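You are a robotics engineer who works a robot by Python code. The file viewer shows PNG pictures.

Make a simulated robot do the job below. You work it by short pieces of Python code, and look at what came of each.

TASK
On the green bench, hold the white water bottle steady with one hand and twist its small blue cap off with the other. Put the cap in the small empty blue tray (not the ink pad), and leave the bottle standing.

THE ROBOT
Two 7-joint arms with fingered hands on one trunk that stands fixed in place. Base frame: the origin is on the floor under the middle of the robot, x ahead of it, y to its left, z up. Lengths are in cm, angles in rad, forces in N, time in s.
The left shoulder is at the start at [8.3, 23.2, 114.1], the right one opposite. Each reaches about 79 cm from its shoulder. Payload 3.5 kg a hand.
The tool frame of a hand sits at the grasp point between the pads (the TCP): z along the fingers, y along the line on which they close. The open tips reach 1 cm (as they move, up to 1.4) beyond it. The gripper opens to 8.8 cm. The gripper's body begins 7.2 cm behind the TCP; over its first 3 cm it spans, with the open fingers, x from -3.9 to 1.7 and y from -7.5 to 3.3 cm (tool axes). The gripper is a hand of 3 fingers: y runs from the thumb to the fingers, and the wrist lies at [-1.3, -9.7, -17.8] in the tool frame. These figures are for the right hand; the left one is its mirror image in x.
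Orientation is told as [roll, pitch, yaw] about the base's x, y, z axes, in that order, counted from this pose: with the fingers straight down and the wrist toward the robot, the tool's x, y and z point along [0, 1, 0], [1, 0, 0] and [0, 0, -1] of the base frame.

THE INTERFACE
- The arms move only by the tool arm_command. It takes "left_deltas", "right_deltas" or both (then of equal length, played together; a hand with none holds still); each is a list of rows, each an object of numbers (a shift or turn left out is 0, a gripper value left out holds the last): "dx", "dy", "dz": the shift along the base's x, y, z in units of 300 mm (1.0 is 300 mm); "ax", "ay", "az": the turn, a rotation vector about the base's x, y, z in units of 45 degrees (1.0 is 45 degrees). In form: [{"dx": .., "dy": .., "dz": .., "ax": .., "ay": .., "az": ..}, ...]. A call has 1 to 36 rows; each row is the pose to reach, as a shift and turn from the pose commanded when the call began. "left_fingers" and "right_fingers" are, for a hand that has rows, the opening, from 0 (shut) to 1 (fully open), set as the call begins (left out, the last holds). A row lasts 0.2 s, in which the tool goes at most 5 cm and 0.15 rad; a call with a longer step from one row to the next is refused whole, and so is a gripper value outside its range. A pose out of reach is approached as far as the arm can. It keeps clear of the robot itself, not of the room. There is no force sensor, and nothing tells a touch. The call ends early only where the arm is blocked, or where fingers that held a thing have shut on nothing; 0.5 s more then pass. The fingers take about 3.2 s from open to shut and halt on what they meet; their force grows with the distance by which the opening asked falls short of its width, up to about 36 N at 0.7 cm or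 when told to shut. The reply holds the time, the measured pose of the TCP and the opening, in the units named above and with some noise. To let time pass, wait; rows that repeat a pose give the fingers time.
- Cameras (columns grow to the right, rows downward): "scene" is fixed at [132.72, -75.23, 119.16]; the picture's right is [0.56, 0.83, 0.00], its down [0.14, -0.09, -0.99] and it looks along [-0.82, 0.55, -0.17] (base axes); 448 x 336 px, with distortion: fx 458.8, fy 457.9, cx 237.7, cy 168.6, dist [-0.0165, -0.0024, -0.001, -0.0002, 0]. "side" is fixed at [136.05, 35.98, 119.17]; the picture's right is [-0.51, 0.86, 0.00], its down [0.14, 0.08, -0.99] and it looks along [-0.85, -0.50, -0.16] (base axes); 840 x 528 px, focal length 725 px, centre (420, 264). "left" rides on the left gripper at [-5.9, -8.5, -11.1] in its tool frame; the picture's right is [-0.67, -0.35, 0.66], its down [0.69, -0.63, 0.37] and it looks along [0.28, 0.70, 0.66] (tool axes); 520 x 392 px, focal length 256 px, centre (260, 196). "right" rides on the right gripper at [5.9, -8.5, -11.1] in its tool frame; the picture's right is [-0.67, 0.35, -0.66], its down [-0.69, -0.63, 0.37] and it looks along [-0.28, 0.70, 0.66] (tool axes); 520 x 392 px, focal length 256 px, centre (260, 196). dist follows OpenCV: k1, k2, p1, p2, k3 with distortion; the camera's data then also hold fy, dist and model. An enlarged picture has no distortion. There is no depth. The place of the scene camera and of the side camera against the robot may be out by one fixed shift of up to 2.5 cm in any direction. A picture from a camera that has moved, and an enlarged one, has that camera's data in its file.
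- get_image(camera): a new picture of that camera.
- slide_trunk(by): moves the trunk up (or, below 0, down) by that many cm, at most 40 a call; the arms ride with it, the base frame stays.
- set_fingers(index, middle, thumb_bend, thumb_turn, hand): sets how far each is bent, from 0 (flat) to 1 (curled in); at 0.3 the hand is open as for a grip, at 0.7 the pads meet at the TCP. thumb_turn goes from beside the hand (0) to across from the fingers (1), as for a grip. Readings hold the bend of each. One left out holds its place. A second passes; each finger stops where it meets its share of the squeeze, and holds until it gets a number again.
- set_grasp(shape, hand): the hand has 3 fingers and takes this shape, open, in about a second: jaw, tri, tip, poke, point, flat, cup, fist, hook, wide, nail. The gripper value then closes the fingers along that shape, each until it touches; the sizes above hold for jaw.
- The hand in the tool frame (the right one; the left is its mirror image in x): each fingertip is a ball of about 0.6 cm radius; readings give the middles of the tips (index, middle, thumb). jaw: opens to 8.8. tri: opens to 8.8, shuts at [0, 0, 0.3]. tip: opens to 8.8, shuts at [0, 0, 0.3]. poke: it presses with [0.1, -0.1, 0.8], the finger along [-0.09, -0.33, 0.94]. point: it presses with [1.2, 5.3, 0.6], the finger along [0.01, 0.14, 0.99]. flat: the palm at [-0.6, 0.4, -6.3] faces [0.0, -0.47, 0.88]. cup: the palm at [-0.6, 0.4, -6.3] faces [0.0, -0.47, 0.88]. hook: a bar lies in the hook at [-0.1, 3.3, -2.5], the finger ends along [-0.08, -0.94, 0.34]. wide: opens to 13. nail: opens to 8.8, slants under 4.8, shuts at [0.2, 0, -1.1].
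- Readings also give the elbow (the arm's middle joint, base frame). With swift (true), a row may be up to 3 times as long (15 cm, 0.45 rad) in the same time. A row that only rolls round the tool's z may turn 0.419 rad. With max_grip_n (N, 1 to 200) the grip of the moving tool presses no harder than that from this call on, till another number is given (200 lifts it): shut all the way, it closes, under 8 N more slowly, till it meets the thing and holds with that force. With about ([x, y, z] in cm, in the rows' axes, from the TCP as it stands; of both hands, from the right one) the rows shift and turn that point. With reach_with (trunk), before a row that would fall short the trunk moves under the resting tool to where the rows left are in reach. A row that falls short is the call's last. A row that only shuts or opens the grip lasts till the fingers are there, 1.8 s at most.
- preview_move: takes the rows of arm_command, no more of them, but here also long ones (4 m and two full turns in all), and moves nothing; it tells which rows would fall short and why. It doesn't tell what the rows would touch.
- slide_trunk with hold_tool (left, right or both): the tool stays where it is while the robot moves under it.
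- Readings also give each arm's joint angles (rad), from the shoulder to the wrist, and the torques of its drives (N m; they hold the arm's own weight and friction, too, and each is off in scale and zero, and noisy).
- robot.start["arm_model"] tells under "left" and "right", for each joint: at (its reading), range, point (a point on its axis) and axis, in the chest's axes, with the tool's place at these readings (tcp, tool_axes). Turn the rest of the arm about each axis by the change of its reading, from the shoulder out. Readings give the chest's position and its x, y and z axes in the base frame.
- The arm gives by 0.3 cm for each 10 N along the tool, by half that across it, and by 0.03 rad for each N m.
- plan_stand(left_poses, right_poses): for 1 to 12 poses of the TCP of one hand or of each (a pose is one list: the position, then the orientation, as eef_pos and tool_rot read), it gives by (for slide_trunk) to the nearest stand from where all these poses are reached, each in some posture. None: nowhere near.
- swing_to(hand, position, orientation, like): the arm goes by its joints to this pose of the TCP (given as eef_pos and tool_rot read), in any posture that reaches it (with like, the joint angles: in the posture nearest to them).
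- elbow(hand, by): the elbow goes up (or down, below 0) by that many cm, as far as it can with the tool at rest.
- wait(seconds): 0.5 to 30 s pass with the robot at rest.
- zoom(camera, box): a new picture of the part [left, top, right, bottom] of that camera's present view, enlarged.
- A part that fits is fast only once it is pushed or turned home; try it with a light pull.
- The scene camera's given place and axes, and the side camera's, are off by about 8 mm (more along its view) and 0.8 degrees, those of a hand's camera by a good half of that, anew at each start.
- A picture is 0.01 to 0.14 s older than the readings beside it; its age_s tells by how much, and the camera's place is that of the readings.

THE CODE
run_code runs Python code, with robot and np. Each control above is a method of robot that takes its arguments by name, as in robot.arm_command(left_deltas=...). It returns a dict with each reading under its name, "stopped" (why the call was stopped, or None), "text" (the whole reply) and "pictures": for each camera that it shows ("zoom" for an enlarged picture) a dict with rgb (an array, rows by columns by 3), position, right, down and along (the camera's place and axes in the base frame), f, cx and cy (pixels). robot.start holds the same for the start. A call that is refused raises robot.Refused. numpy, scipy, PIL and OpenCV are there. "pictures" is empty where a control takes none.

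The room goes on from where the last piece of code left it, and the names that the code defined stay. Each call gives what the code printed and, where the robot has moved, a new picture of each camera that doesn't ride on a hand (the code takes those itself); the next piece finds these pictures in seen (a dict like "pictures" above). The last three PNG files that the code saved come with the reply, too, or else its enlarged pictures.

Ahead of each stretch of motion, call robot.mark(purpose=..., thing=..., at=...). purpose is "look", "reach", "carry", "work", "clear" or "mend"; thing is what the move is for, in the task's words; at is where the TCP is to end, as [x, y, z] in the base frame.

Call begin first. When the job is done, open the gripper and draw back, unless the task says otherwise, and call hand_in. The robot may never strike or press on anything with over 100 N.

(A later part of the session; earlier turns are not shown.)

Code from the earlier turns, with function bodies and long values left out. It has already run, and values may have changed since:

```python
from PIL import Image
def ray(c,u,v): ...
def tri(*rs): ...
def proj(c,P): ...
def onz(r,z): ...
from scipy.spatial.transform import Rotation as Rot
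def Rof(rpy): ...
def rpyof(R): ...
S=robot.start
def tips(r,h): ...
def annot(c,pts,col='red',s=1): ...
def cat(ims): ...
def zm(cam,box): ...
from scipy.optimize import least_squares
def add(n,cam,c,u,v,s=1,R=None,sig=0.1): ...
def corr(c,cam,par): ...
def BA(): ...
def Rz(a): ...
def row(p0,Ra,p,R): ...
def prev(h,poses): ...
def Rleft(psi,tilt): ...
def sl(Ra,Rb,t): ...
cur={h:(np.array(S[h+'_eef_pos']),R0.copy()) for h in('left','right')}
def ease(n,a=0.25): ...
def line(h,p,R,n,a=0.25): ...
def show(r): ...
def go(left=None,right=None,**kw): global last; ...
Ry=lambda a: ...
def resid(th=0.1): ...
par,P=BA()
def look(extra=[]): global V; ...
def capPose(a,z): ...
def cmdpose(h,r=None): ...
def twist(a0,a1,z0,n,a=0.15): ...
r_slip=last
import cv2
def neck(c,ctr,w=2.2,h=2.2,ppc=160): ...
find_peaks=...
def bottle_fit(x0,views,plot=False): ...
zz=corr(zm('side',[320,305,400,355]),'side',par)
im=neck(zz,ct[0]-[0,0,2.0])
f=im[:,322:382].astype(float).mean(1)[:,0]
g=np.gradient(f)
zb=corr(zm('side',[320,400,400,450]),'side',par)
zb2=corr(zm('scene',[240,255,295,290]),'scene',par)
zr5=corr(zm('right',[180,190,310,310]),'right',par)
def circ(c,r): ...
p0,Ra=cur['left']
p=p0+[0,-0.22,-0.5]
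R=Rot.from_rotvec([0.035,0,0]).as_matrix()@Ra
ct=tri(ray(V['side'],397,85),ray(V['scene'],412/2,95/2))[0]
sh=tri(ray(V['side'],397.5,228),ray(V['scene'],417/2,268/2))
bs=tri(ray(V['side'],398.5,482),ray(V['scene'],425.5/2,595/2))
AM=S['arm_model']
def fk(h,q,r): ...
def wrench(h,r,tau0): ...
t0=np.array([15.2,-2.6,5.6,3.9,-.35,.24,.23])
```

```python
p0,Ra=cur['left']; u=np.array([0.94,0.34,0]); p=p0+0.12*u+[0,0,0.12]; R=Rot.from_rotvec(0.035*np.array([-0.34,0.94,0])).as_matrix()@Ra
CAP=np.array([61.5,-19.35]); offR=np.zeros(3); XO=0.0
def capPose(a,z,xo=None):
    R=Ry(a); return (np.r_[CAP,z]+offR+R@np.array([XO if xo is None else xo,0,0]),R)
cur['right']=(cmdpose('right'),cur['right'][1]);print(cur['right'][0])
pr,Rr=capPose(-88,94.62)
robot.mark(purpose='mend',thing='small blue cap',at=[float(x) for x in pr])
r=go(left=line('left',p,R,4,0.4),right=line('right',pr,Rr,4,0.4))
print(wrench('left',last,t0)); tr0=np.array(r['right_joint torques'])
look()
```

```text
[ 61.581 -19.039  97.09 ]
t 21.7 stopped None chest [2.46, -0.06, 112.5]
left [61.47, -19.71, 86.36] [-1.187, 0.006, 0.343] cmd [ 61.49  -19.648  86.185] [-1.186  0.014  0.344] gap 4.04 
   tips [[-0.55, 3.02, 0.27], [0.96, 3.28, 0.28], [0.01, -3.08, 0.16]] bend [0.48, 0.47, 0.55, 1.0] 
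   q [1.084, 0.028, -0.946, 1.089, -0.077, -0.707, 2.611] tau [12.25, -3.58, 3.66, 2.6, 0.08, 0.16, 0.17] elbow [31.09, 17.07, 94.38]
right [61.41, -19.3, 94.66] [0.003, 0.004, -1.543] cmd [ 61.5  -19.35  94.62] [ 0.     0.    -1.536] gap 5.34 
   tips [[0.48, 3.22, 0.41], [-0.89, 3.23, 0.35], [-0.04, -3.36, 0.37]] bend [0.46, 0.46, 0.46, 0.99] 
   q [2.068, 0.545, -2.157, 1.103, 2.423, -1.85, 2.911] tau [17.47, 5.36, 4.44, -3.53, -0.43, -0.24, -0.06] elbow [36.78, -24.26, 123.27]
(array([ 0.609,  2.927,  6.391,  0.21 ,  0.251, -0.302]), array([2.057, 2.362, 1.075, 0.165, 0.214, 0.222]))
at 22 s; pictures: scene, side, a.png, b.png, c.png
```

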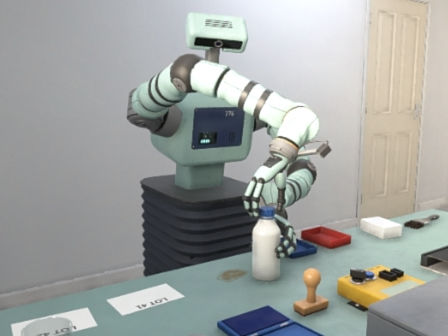

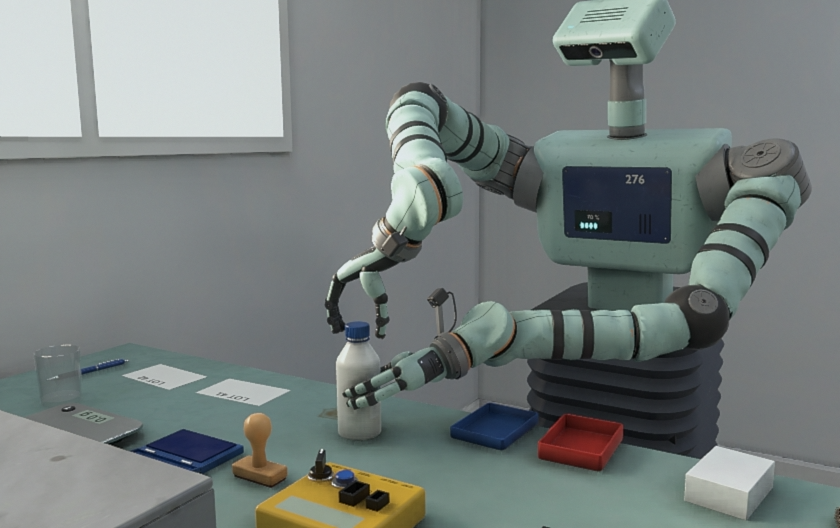

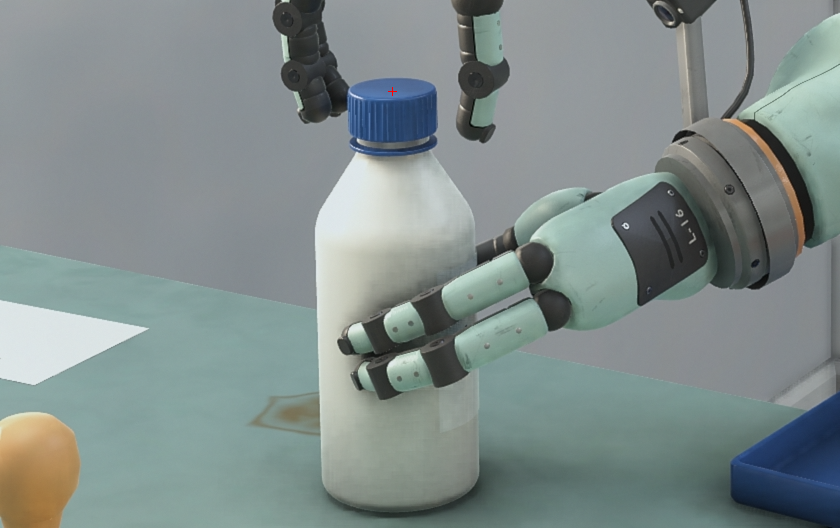

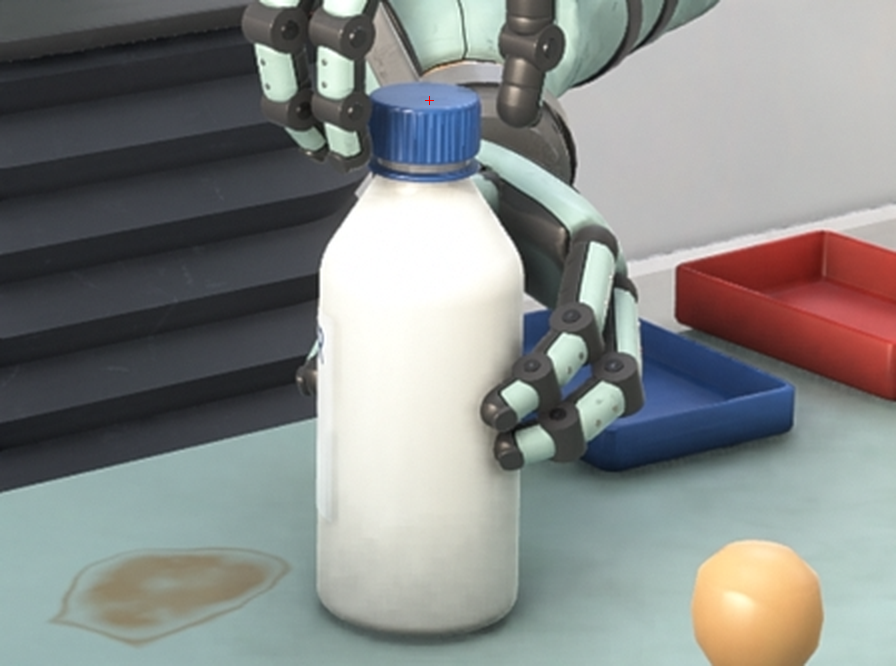

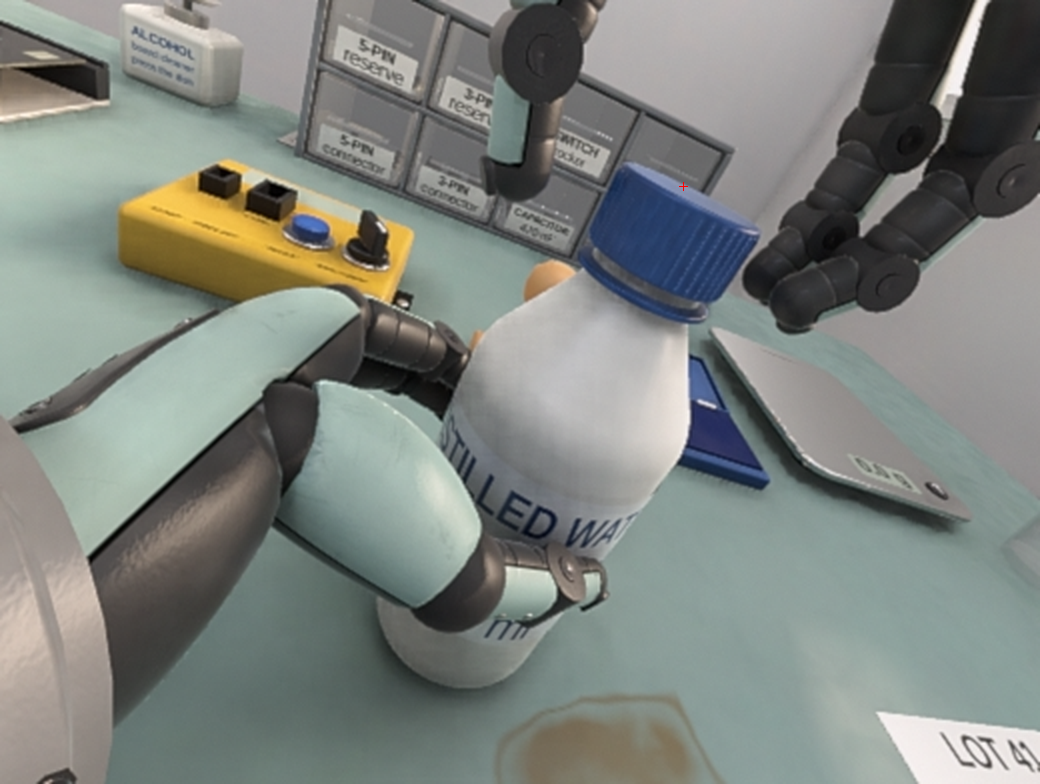

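```python
ct=tri(ray(V['side'],393,89),ray(V['scene'],425/2,98/2))[0];print('cap',ct)
CAP=np.array([61.48,-19.43])
pr,Rr=capPose(-88,94.62)
robot.mark(purpose='mend',thing='small blue cap',at=[float(x) for x in pr])
r=go(right=[(pr,Rr)]*9,right_fingers=0)
def circum(T):
    T=np.array(T)[:,:2];Aa=2*(T[1:]-T[0]);b=(T[1:]**2).sum(1)-(T[0]**2).sum();c=np.linalg.solve(Aa,b);return c,np.linalg.norm(T[0]-c)
LOG=[]
def snap():
    zl=corr(zm('left',[255,55,415,175]),'left',par); zr=corr(zm('right',[190,180,330,285]),'right',par); fl=corr(robot.get_image(camera='left')['pictures']['left'],'left',par)
    LOG.append((last,zl,zr,fl))
    print('circ',circum(last['right_fingertips']));print('wL',wrench('left',last,t0)[0],'wR',wrench('right',last,tr0)[0])
    annot(zl,[],s=2).save('a.png');annot(zr,list(tips(last,'right')),s=2).save('b.png');annot(fl,[],s=2).save('c.png')
snap()
```

```text
cap [ 61.377 -19.414  95.141]
t 24.8 stopped None chest [2.43, -0.06, 112.56]
left [61.45, -19.73, 86.39] [-1.187, 0.002, 0.345] cmd [ 61.49  -19.648  86.185] [-1.186  0.014  0.344] gap 4.05 
   tips [[-0.55, 3.02, 0.27], [0.98, 3.16, 0.29], [0.01, -3.08, 0.16]] bend [0.48, 0.47, 0.55, 1.0] 
   q [1.082, 0.03, -0.946, 1.091, -0.08, -0.705, 2.611] tau [11.66, -2.72, 3.83, 2.47, 0.1, 0.08, 0.19] elbow [31.1, 16.99, 93.96]
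right [61.49, -19.44, 94.53] [0.003, 0.003, -1.54] cmd [ 61.48 -19.43  94.62] [ 0.     0.    -1.536] gap 1.82 
   tips [[0.53, 1.62, 0.33], [-0.97, 1.59, 0.28], [-0.07, -1.92, 0.19]] bend [0.6, 0.61, 0.59, 1.0] 
   q [2.068, 0.548, -2.159, 1.105, 2.419, -1.848, 2.909] tau [17.3, 4.8, 5.38, -3.63, -0.24, -0.14, -0.14] elbow [37.21, -24.13, 123.54]
circ (array([-0.186, -0.079]), np.float64(1.844232610610086))
wL [ 2.255 -0.201  6.018  0.299  0.242 -0.144] wR [-1.978 -2.136 -0.211  0.169 -0.475  0.206]
at 25 s; pictures: scene, side, a.png, b.png, c.png
```

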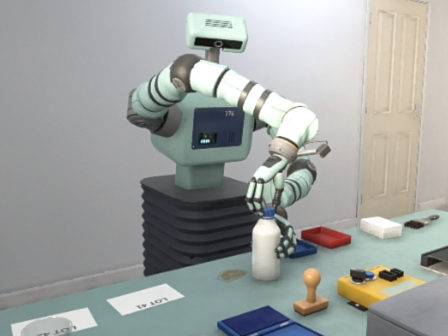

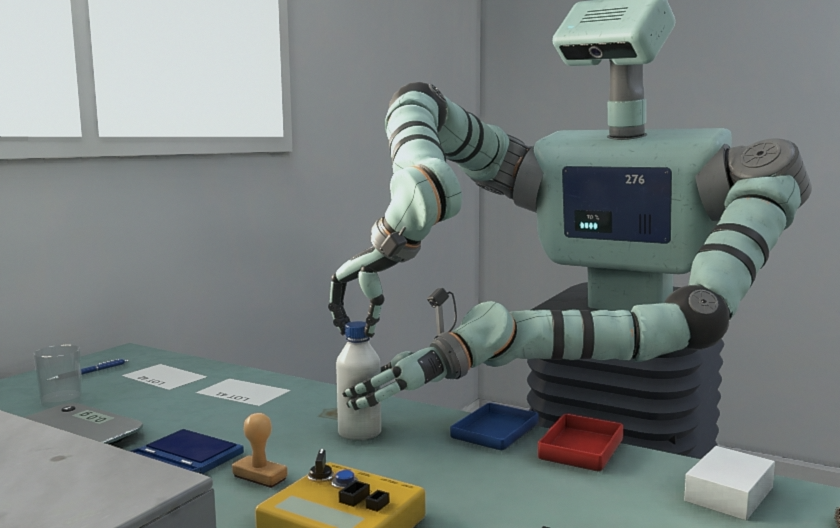

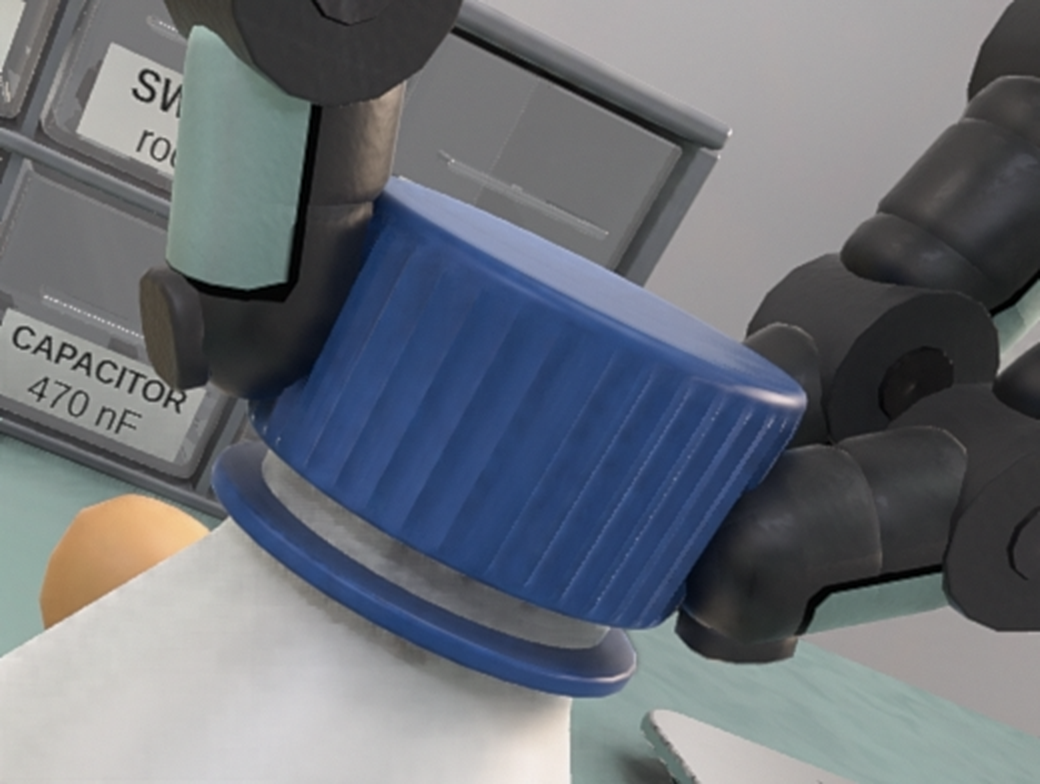

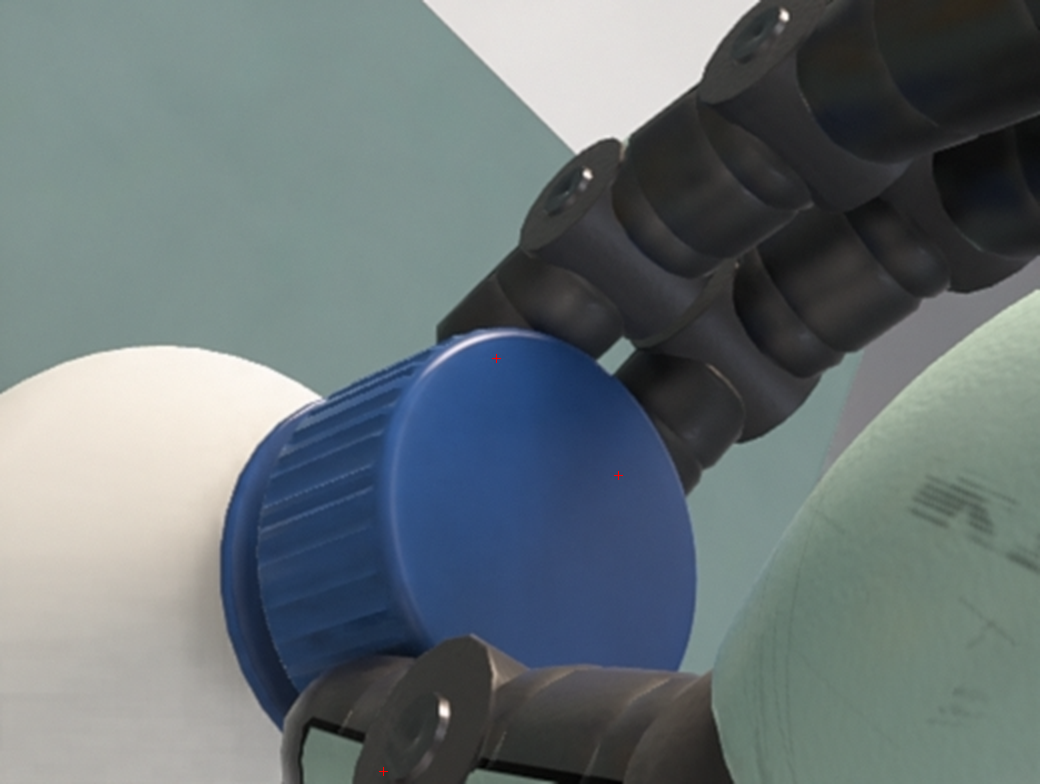

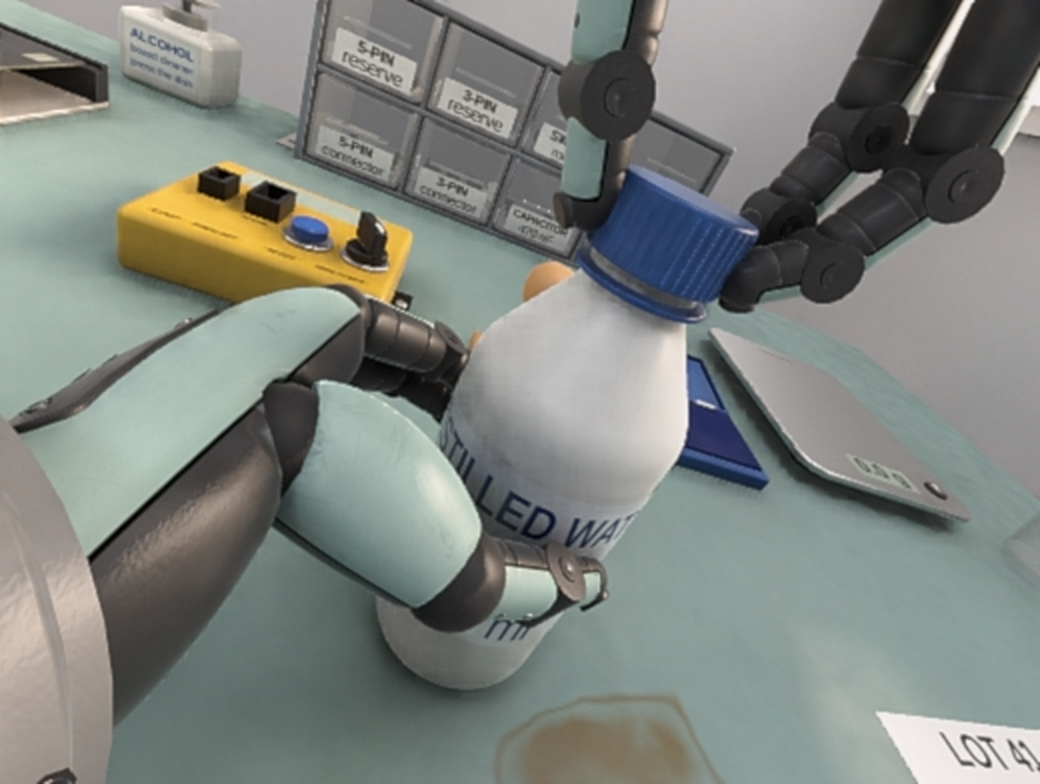

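```python
XO=0.12; CAP=(cur['right'][0]-Ry(-88)@np.array([XO,0,0]))[:2]; print(CAP)
ps=[capPose(a,94.62) for a in (-86,-83,-80)]
robot.mark(purpose='work',thing='small blue cap',at=[float(x) for x in ps[-1][0]])
r=go(right=ps); snap()
```

```text
[ 61.36  -19.434]
t 25.7 stopped None chest [2.43, -0.07, 112.56]
left [61.3, -19.66, 86.34] [-1.187, 0.0, 0.348] cmd [ 61.49  -19.648  86.185] [-1.186  0.014  0.344] gap 4.05 
   tips [[-0.55, 3.02, 0.27], [0.98, 3.16, 0.29], [-0.1, -3.1, 0.22]] bend [0.48, 0.47, 0.55, 0.99] 
   q [1.082, 0.028, -0.944, 1.089, -0.084, -0.709, 2.613] tau [11.8, -3.82, 3.2, 2.59, 0.28, 0.24, 0.17] elbow [31.03, 17.12, 94.03]
right [61.49, -19.41, 94.55] [-0.002, 0.001, -1.41] cmd [ 61.478 -19.413  94.62 ] [ 0.     0.    -1.396] gap 1.8 
   tips [[0.34, 1.68, 0.35], [-0.97, 1.48, 0.31], [0.32, -1.95, 0.2]] bend [0.6, 0.62, 0.58, 0.99] 
   q [2.077, 0.592, -2.133, 1.196, 2.304, -1.782, 2.826] tau [17.59, 5.18, 6.08, -3.59, -0.47, -0.18, -0.1] elbow [36.88, -25.43, 124.03]
circ (array([-0.053, -0.133]), np.float64(1.855099577386027))
wL [ 1.604  2.769  6.862  0.172  0.099 -0.235] wR [-0.563 -2.136 -1.28   0.175 -0.078  0.002]
at 26 s; pictures: scene, side, a.png, b.png, c.png
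```

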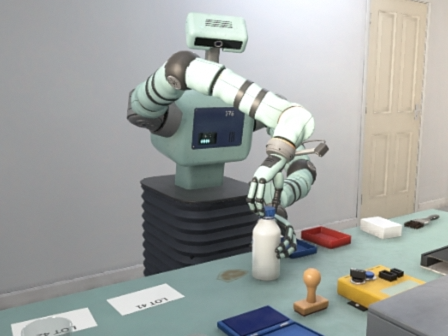

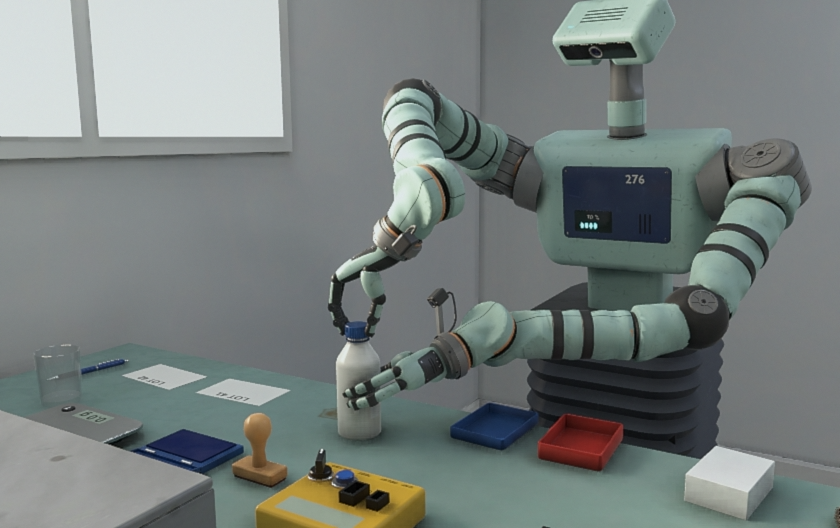

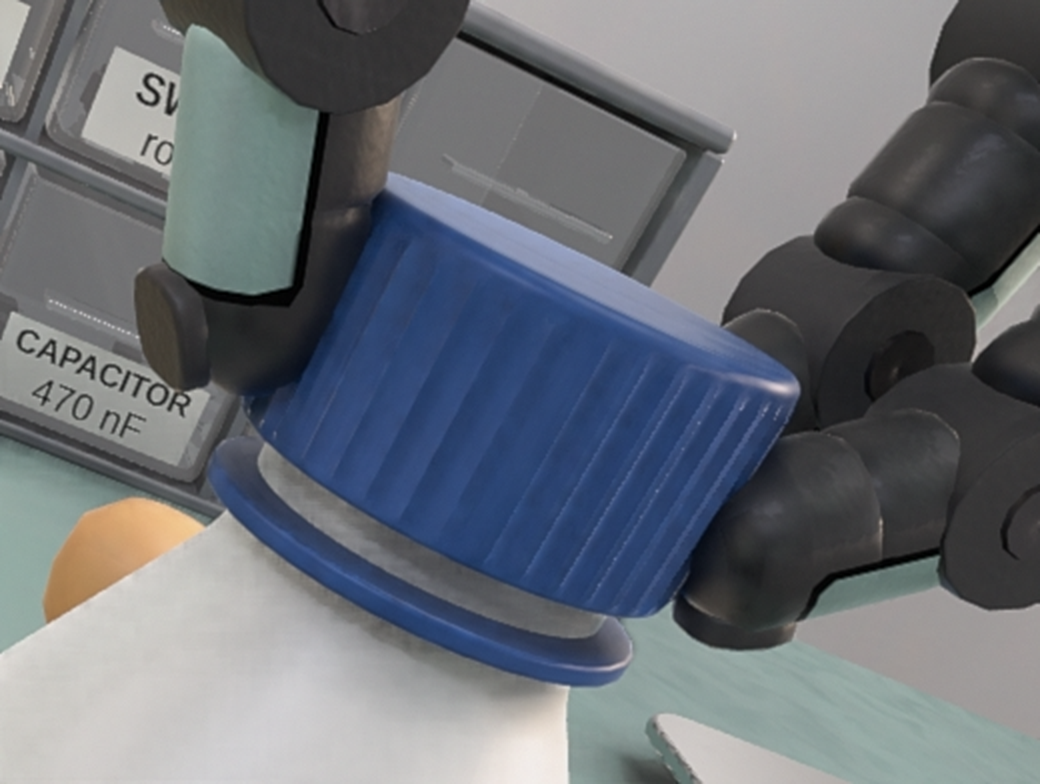

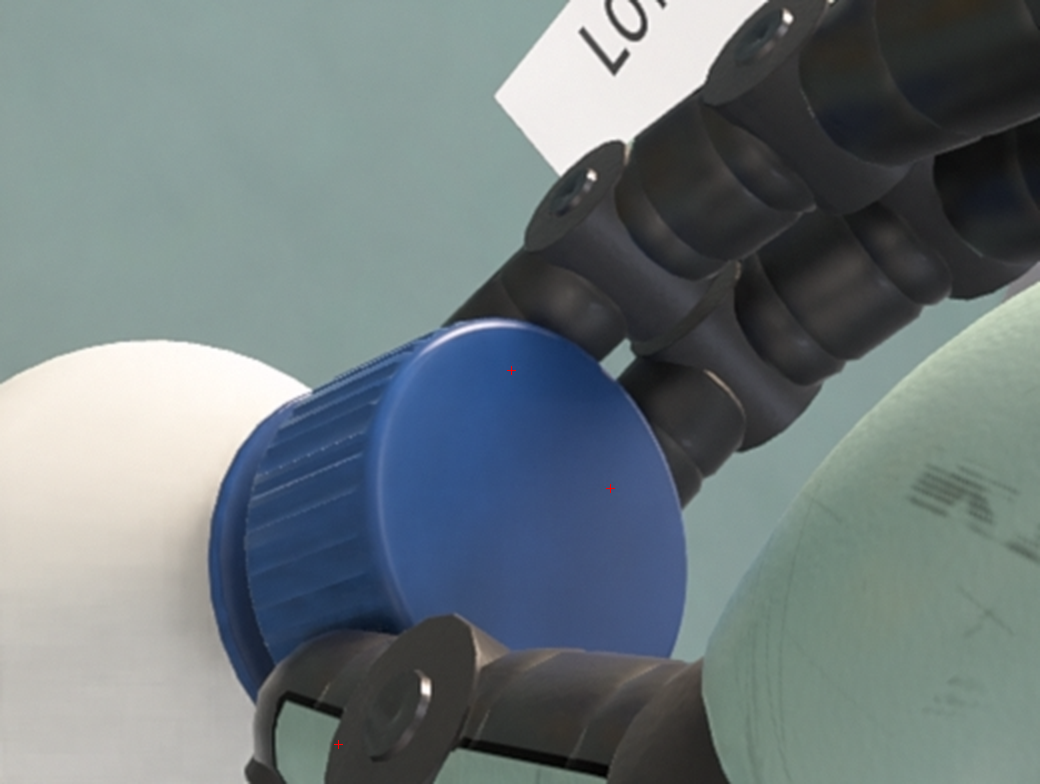

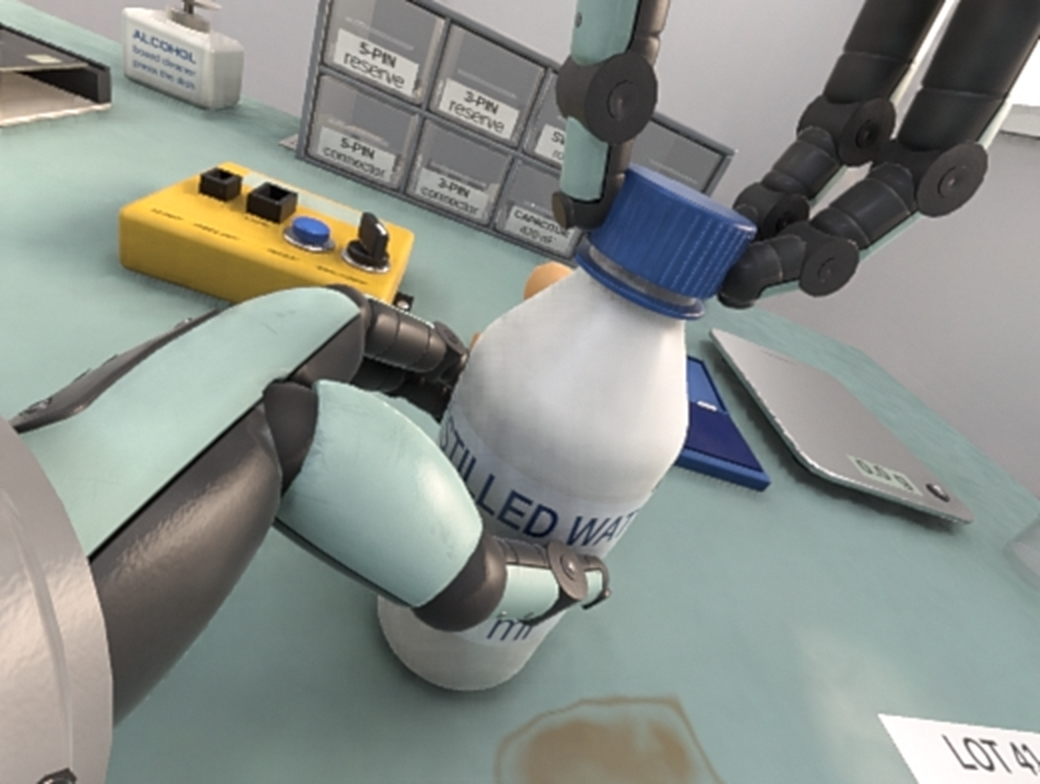

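```python
ps=[capPose(a,94.62,x) for a,x in ((-77.5,0.04),(-74.5,-0.03),(-72,-0.1))]; XO=-0.1
robot.mark(purpose='work',thing='small blue cap',at=[float(x) for x in ps[-1][0]])
r=go(right=ps); snap()
```

```text
t 26.8 stopped None chest [2.43, -0.07, 112.56]
left [61.28, -19.66, 86.34] [-1.185, 0.001, 0.349] cmd [ 61.49  -19.648  86.185] [-1.186  0.014  0.344] gap 4.05 
   tips [[-0.42, 2.94, 0.34], [0.9, 3.18, 0.3], [-0.1, -3.1, 0.22]] bend [0.48, 0.47, 0.55, 0.99] 
   q [1.08, 0.024, -0.942, 1.091, -0.087, -0.716, 2.616] tau [12.25, -3.5, 3.67, 2.52, 0.18, 0.25, 0.17] elbow [30.84, 17.48, 94.2]
right [61.2, -19.44, 94.48] [-0.001, -0.001, -1.27] cmd [ 61.265 -19.465  94.62 ] [ 0.     0.    -1.257] gap 1.75 
   tips [[0.55, 1.74, 0.4], [-0.92, 1.42, 0.31], [0.64, -1.81, 0.2]] bend [0.59, 0.63, 0.58, 0.97] 
   q [2.084, 0.648, -2.108, 1.3, 2.183, -1.712, 2.747] tau [16.48, 4.51, 6.34, -3.3, -0.34, -0.28, -0.37] elbow [36.44, -27.02, 124.52]
circ (array([ 0.169, -0.046]), np.float64(1.8260104512053597))
wL [ 0.064  2.959  6.448  0.194  0.119 -0.115] wR [-2.176 -3.397 -0.164  0.481 -0.638  0.09 ]
at 27 s; pictures: scene, side, a.png, b.png, c.png
```

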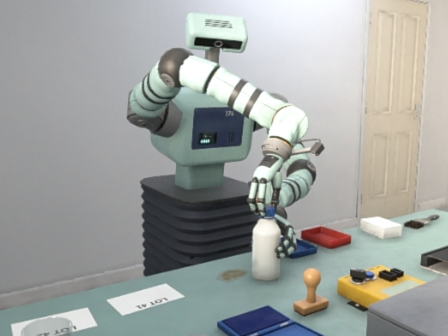

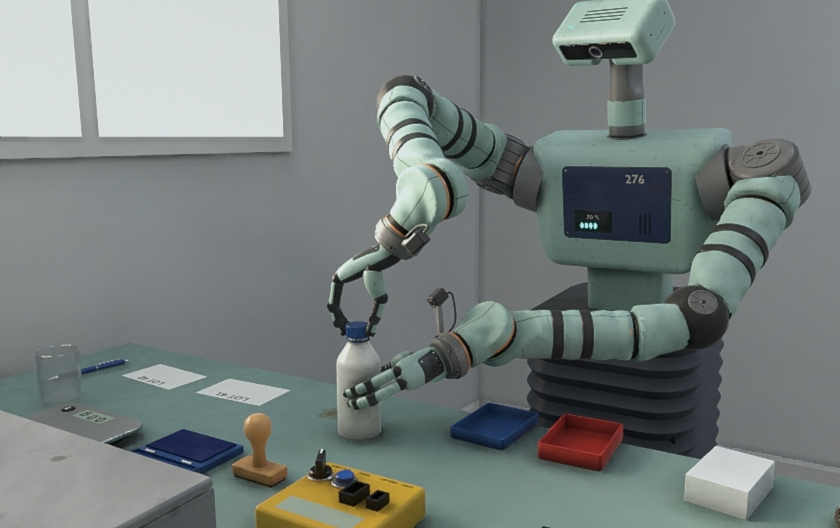

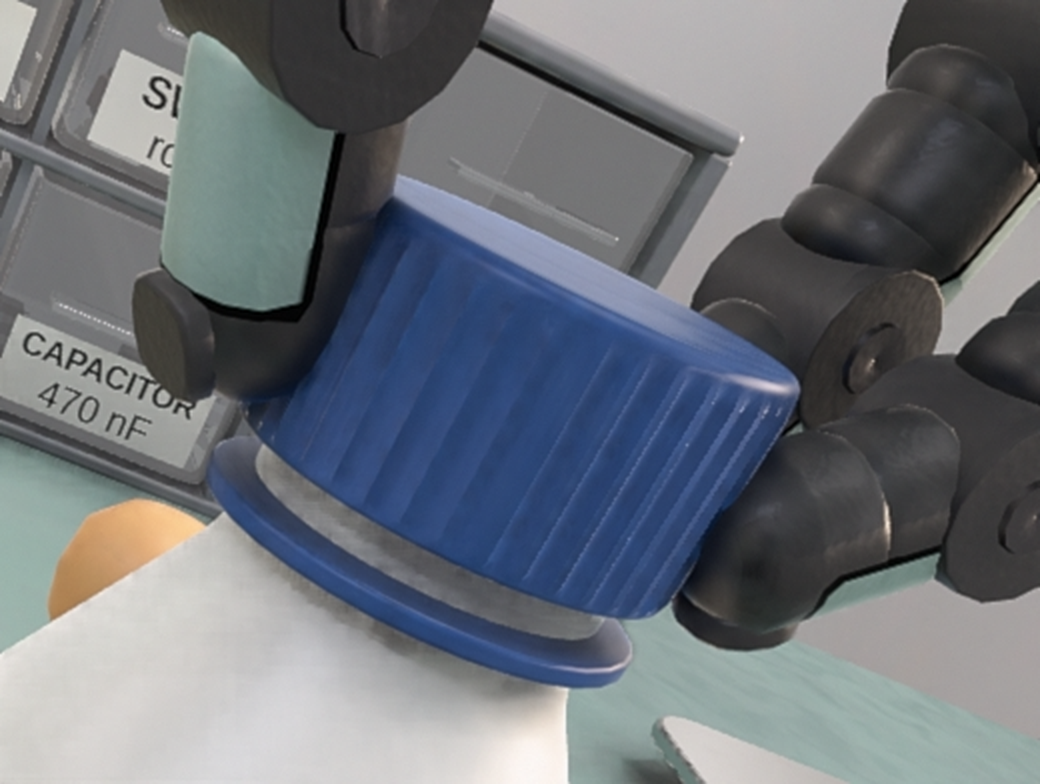

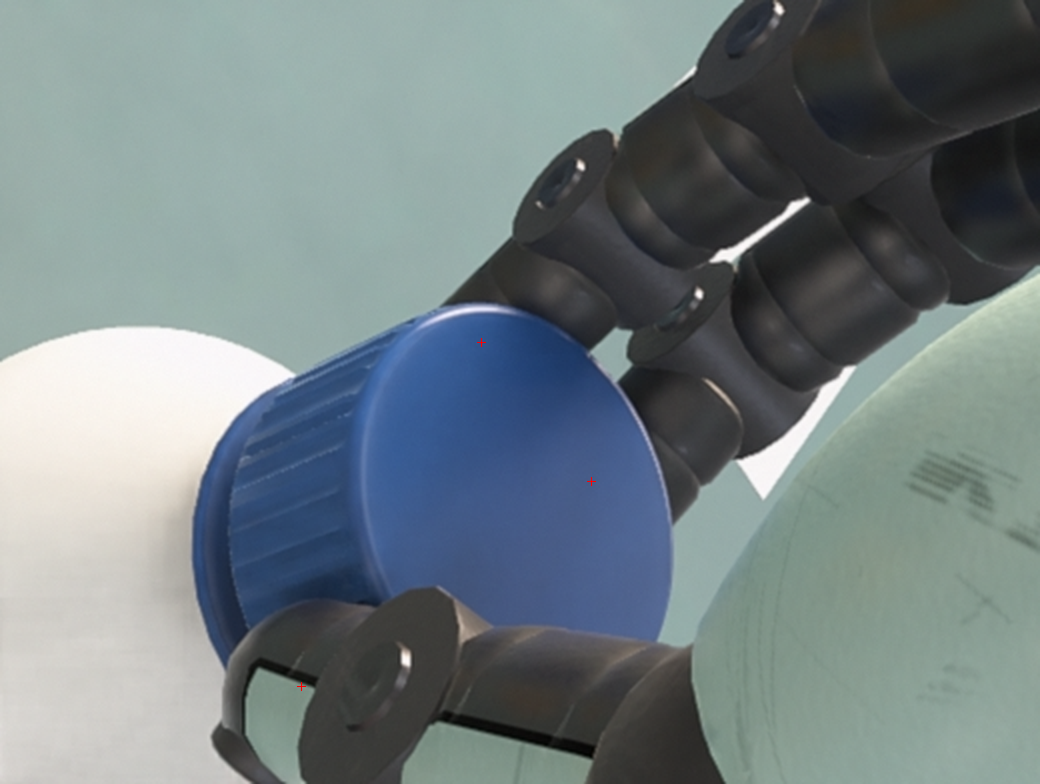

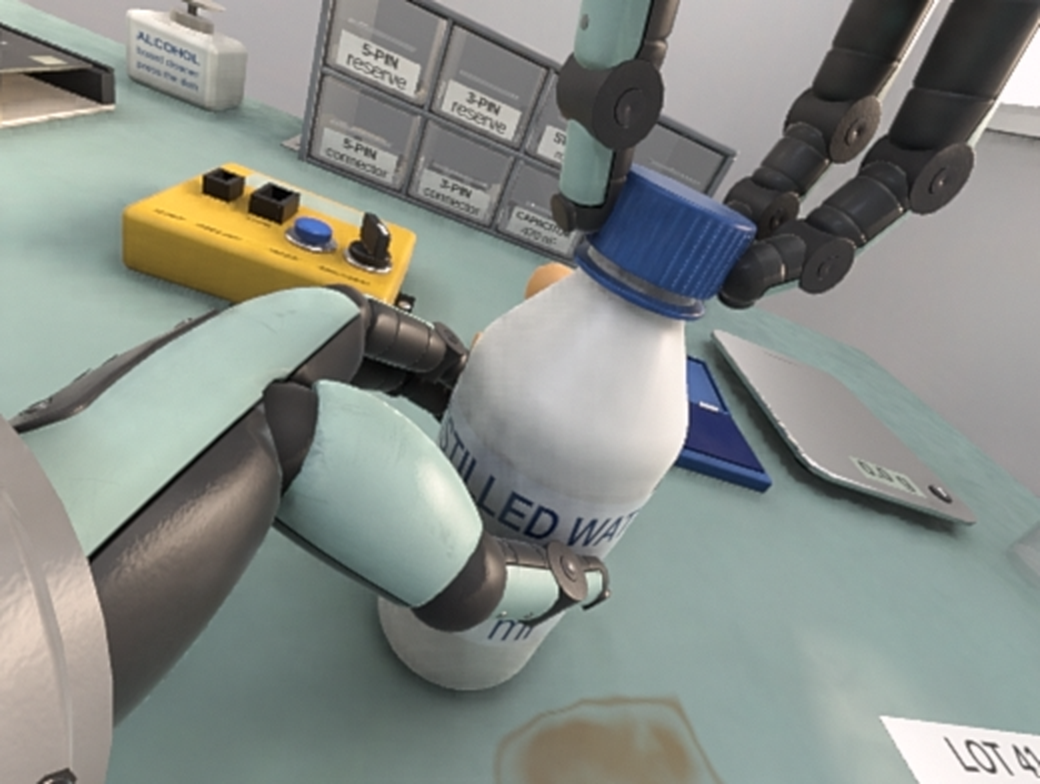

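```python
def cam_delta(c0,c1):
    g0=cv2.cvtColor(c0['rgb'],cv2.COLOR_RGB2GRAY);g1=cv2.cvtColor(c1['rgb'],cv2.COLOR_RGB2GRAY)
    g1=np.clip(g1*(g0.mean()/g1.mean()),0,255).astype(np.uint8)
    m=np.zeros_like(g0);m[:140,:270]=255;m[160:300,390:]=255;m[340:,240:400]=255
    p=cv2.goodFeaturesToTrack(g0,400,0.005,5,mask=m);q,st,_=cv2.calcOpticalFlowPyrLK(g0,g1,p,None,winSize=(15,15))
    p=p[st==1];q=q[st==1];X=[]
    for u,v in p:
        o,d=ray(c0,u,v);t=(81-o[2])/d[2] if d[2]<-0.05 else 1e3;t=min(t,(97-o[0])/d[0]);X.append(d*t)
    X=np.array(X);M=np.array([c0['right'],c0['down'],c0['along']])
    def f(x):
        Y=Rot.from_rotvec(-x[3:]).apply(X-x[:3])@M.T
        return (np.c_[c0['cx']+c0['f']*Y[:,0]/Y[:,2],c0['cy']+c0['f']*Y[:,1]/Y[:,2]]-q).ravel()
    s=least_squares(f,np.zeros(6),loss='soft_l1',f_scale=.1);x=s.x
    return x[:3]+np.cross(x[3:],np.array(last['left_eef_pos'])-c0['position']),x[3:]*1000
for i in (1,2): print(cam_delta(LOG[0][3],LOG[i][3]))
cat([Image.fromarray(L[3]['rgb'][180:350,170:350]).resize((540,510),Image.LANCZOS) for L in LOG]).save('a.png')
annot(zm('side',[310,230,430,350]),[]).save('b.png');annot(zm('scene',[225,140,320,225]),[],s=2).save('c.png')
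```

```text
(array([ 0.031, -0.001, -0.015]), array([ 0.549, -1.514,  3.666]))
(array([ 0.025,  0.014, -0.057]), array([ 0.848, -2.901,  8.251]))
at 27 s; pictures: a.png, b.png, c.png
```

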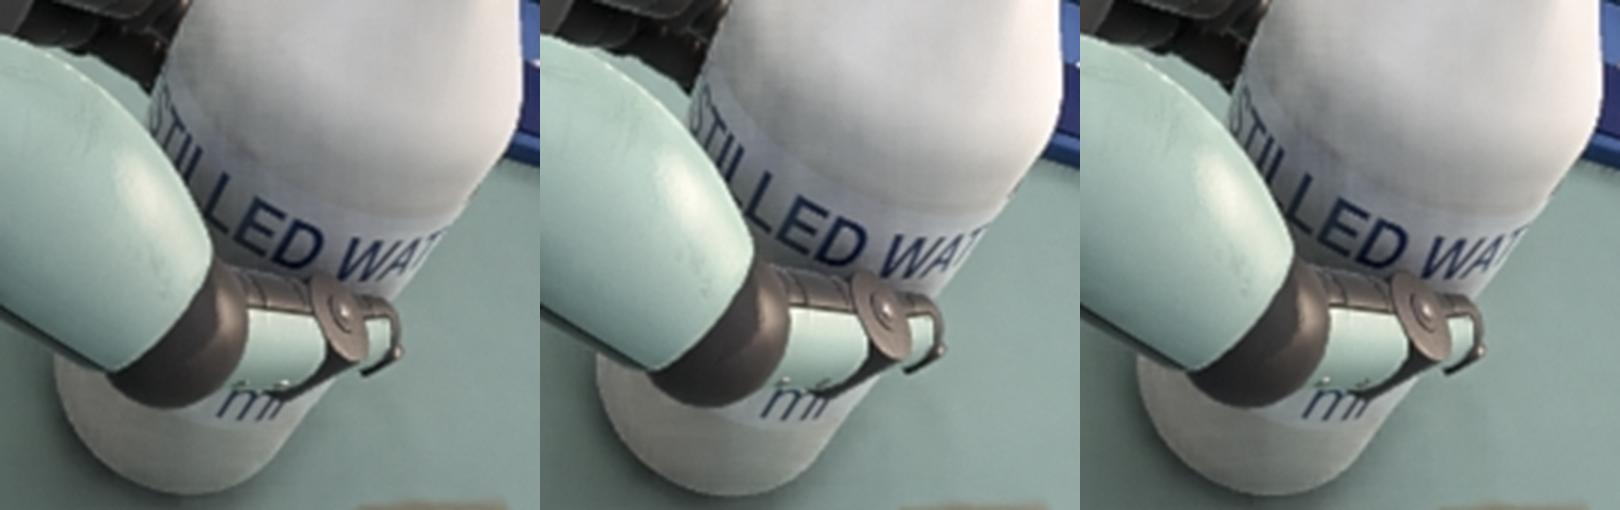

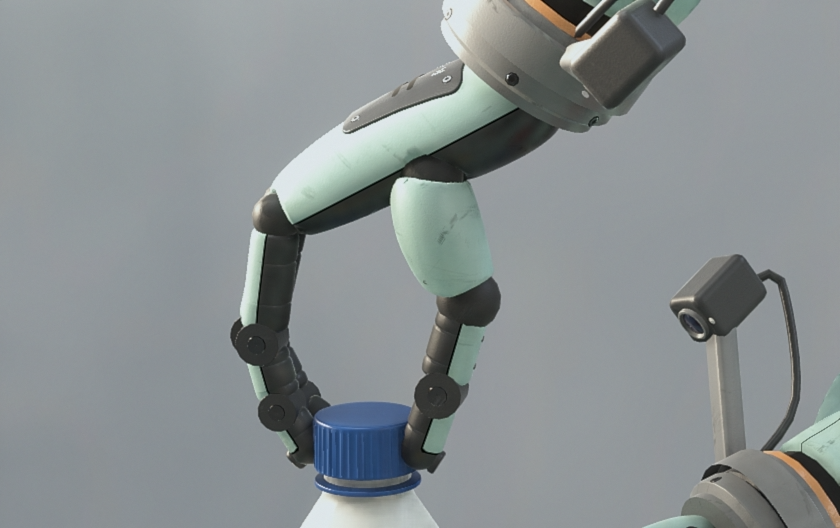

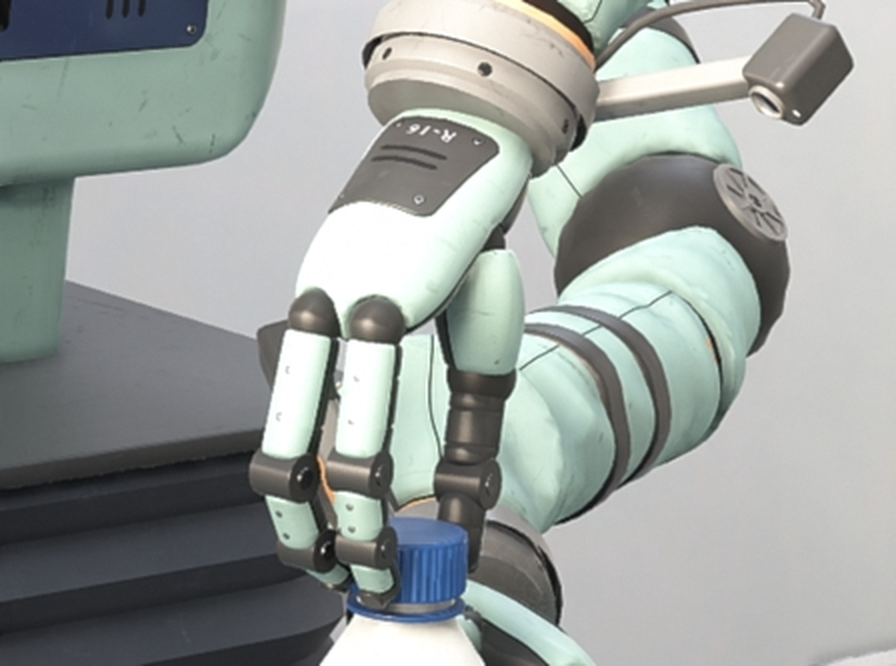

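```python
ps=[capPose(-72+10*t,94.62,-0.1-0.22*t) for t in (.2,.5,.8,1)]; XO=-0.32
robot.mark(purpose='work',thing='small blue cap',at=[float(x) for x in ps[-1][0]])
r=go(right=ps); snap(); print(cam_delta(LOG[0][3],LOG[-1][3]))
```

```text
t 28.1 stopped None chest [2.43, -0.09, 112.56]
left [61.27, -19.71, 86.33] [-1.185, -0.002, 0.36] cmd [ 61.49  -19.648  86.185] [-1.186  0.014  0.344] gap 4.07 
   tips [[-0.42, 2.94, 0.34], [0.9, 3.18, 0.3], [-0.1, -3.1, 0.22]] bend [0.48, 0.47, 0.55, 0.99] 
   q [1.077, 0.017, -0.939, 1.089, -0.099, -0.726, 2.623] tau [12.59, -2.69, 4.85, 2.81, 0.07, 0.23, 0.22] elbow [30.66, 16.9, 93.74]
right [61.01, -19.64, 94.5] [-0.001, -0.003, -1.101] cmd [ 61.078 -19.584  94.62 ] [ 0.     0.    -1.082] gap 1.74 
   tips [[0.45, 1.67, 0.44], [-1.01, 1.27, 0.26], [0.83, -1.8, 0.24]] bend [0.59, 0.64, 0.58, 0.97] 
   q [2.098, 0.709, -2.103, 1.41, 2.047, -1.607, 2.63] tau [16.95, 2.73, 6.2, -2.2, -0.26, -0.31, -0.71] elbow [35.82, -28.5, 125.59]
circ (array([ 0.155, -0.118]), np.float64(1.8122572424121108))
wL [ 0.551 -0.216  3.935  0.186 -0.025  0.148] wR [-0.172 -5.32   0.439  0.84  -0.547 -0.191]
(array([ 0.033, -0.056, -0.144]), array([ 2.026, -7.107, 18.057]))
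at 28 s; pictures: scene, side, a.png, b.png, c.png
```

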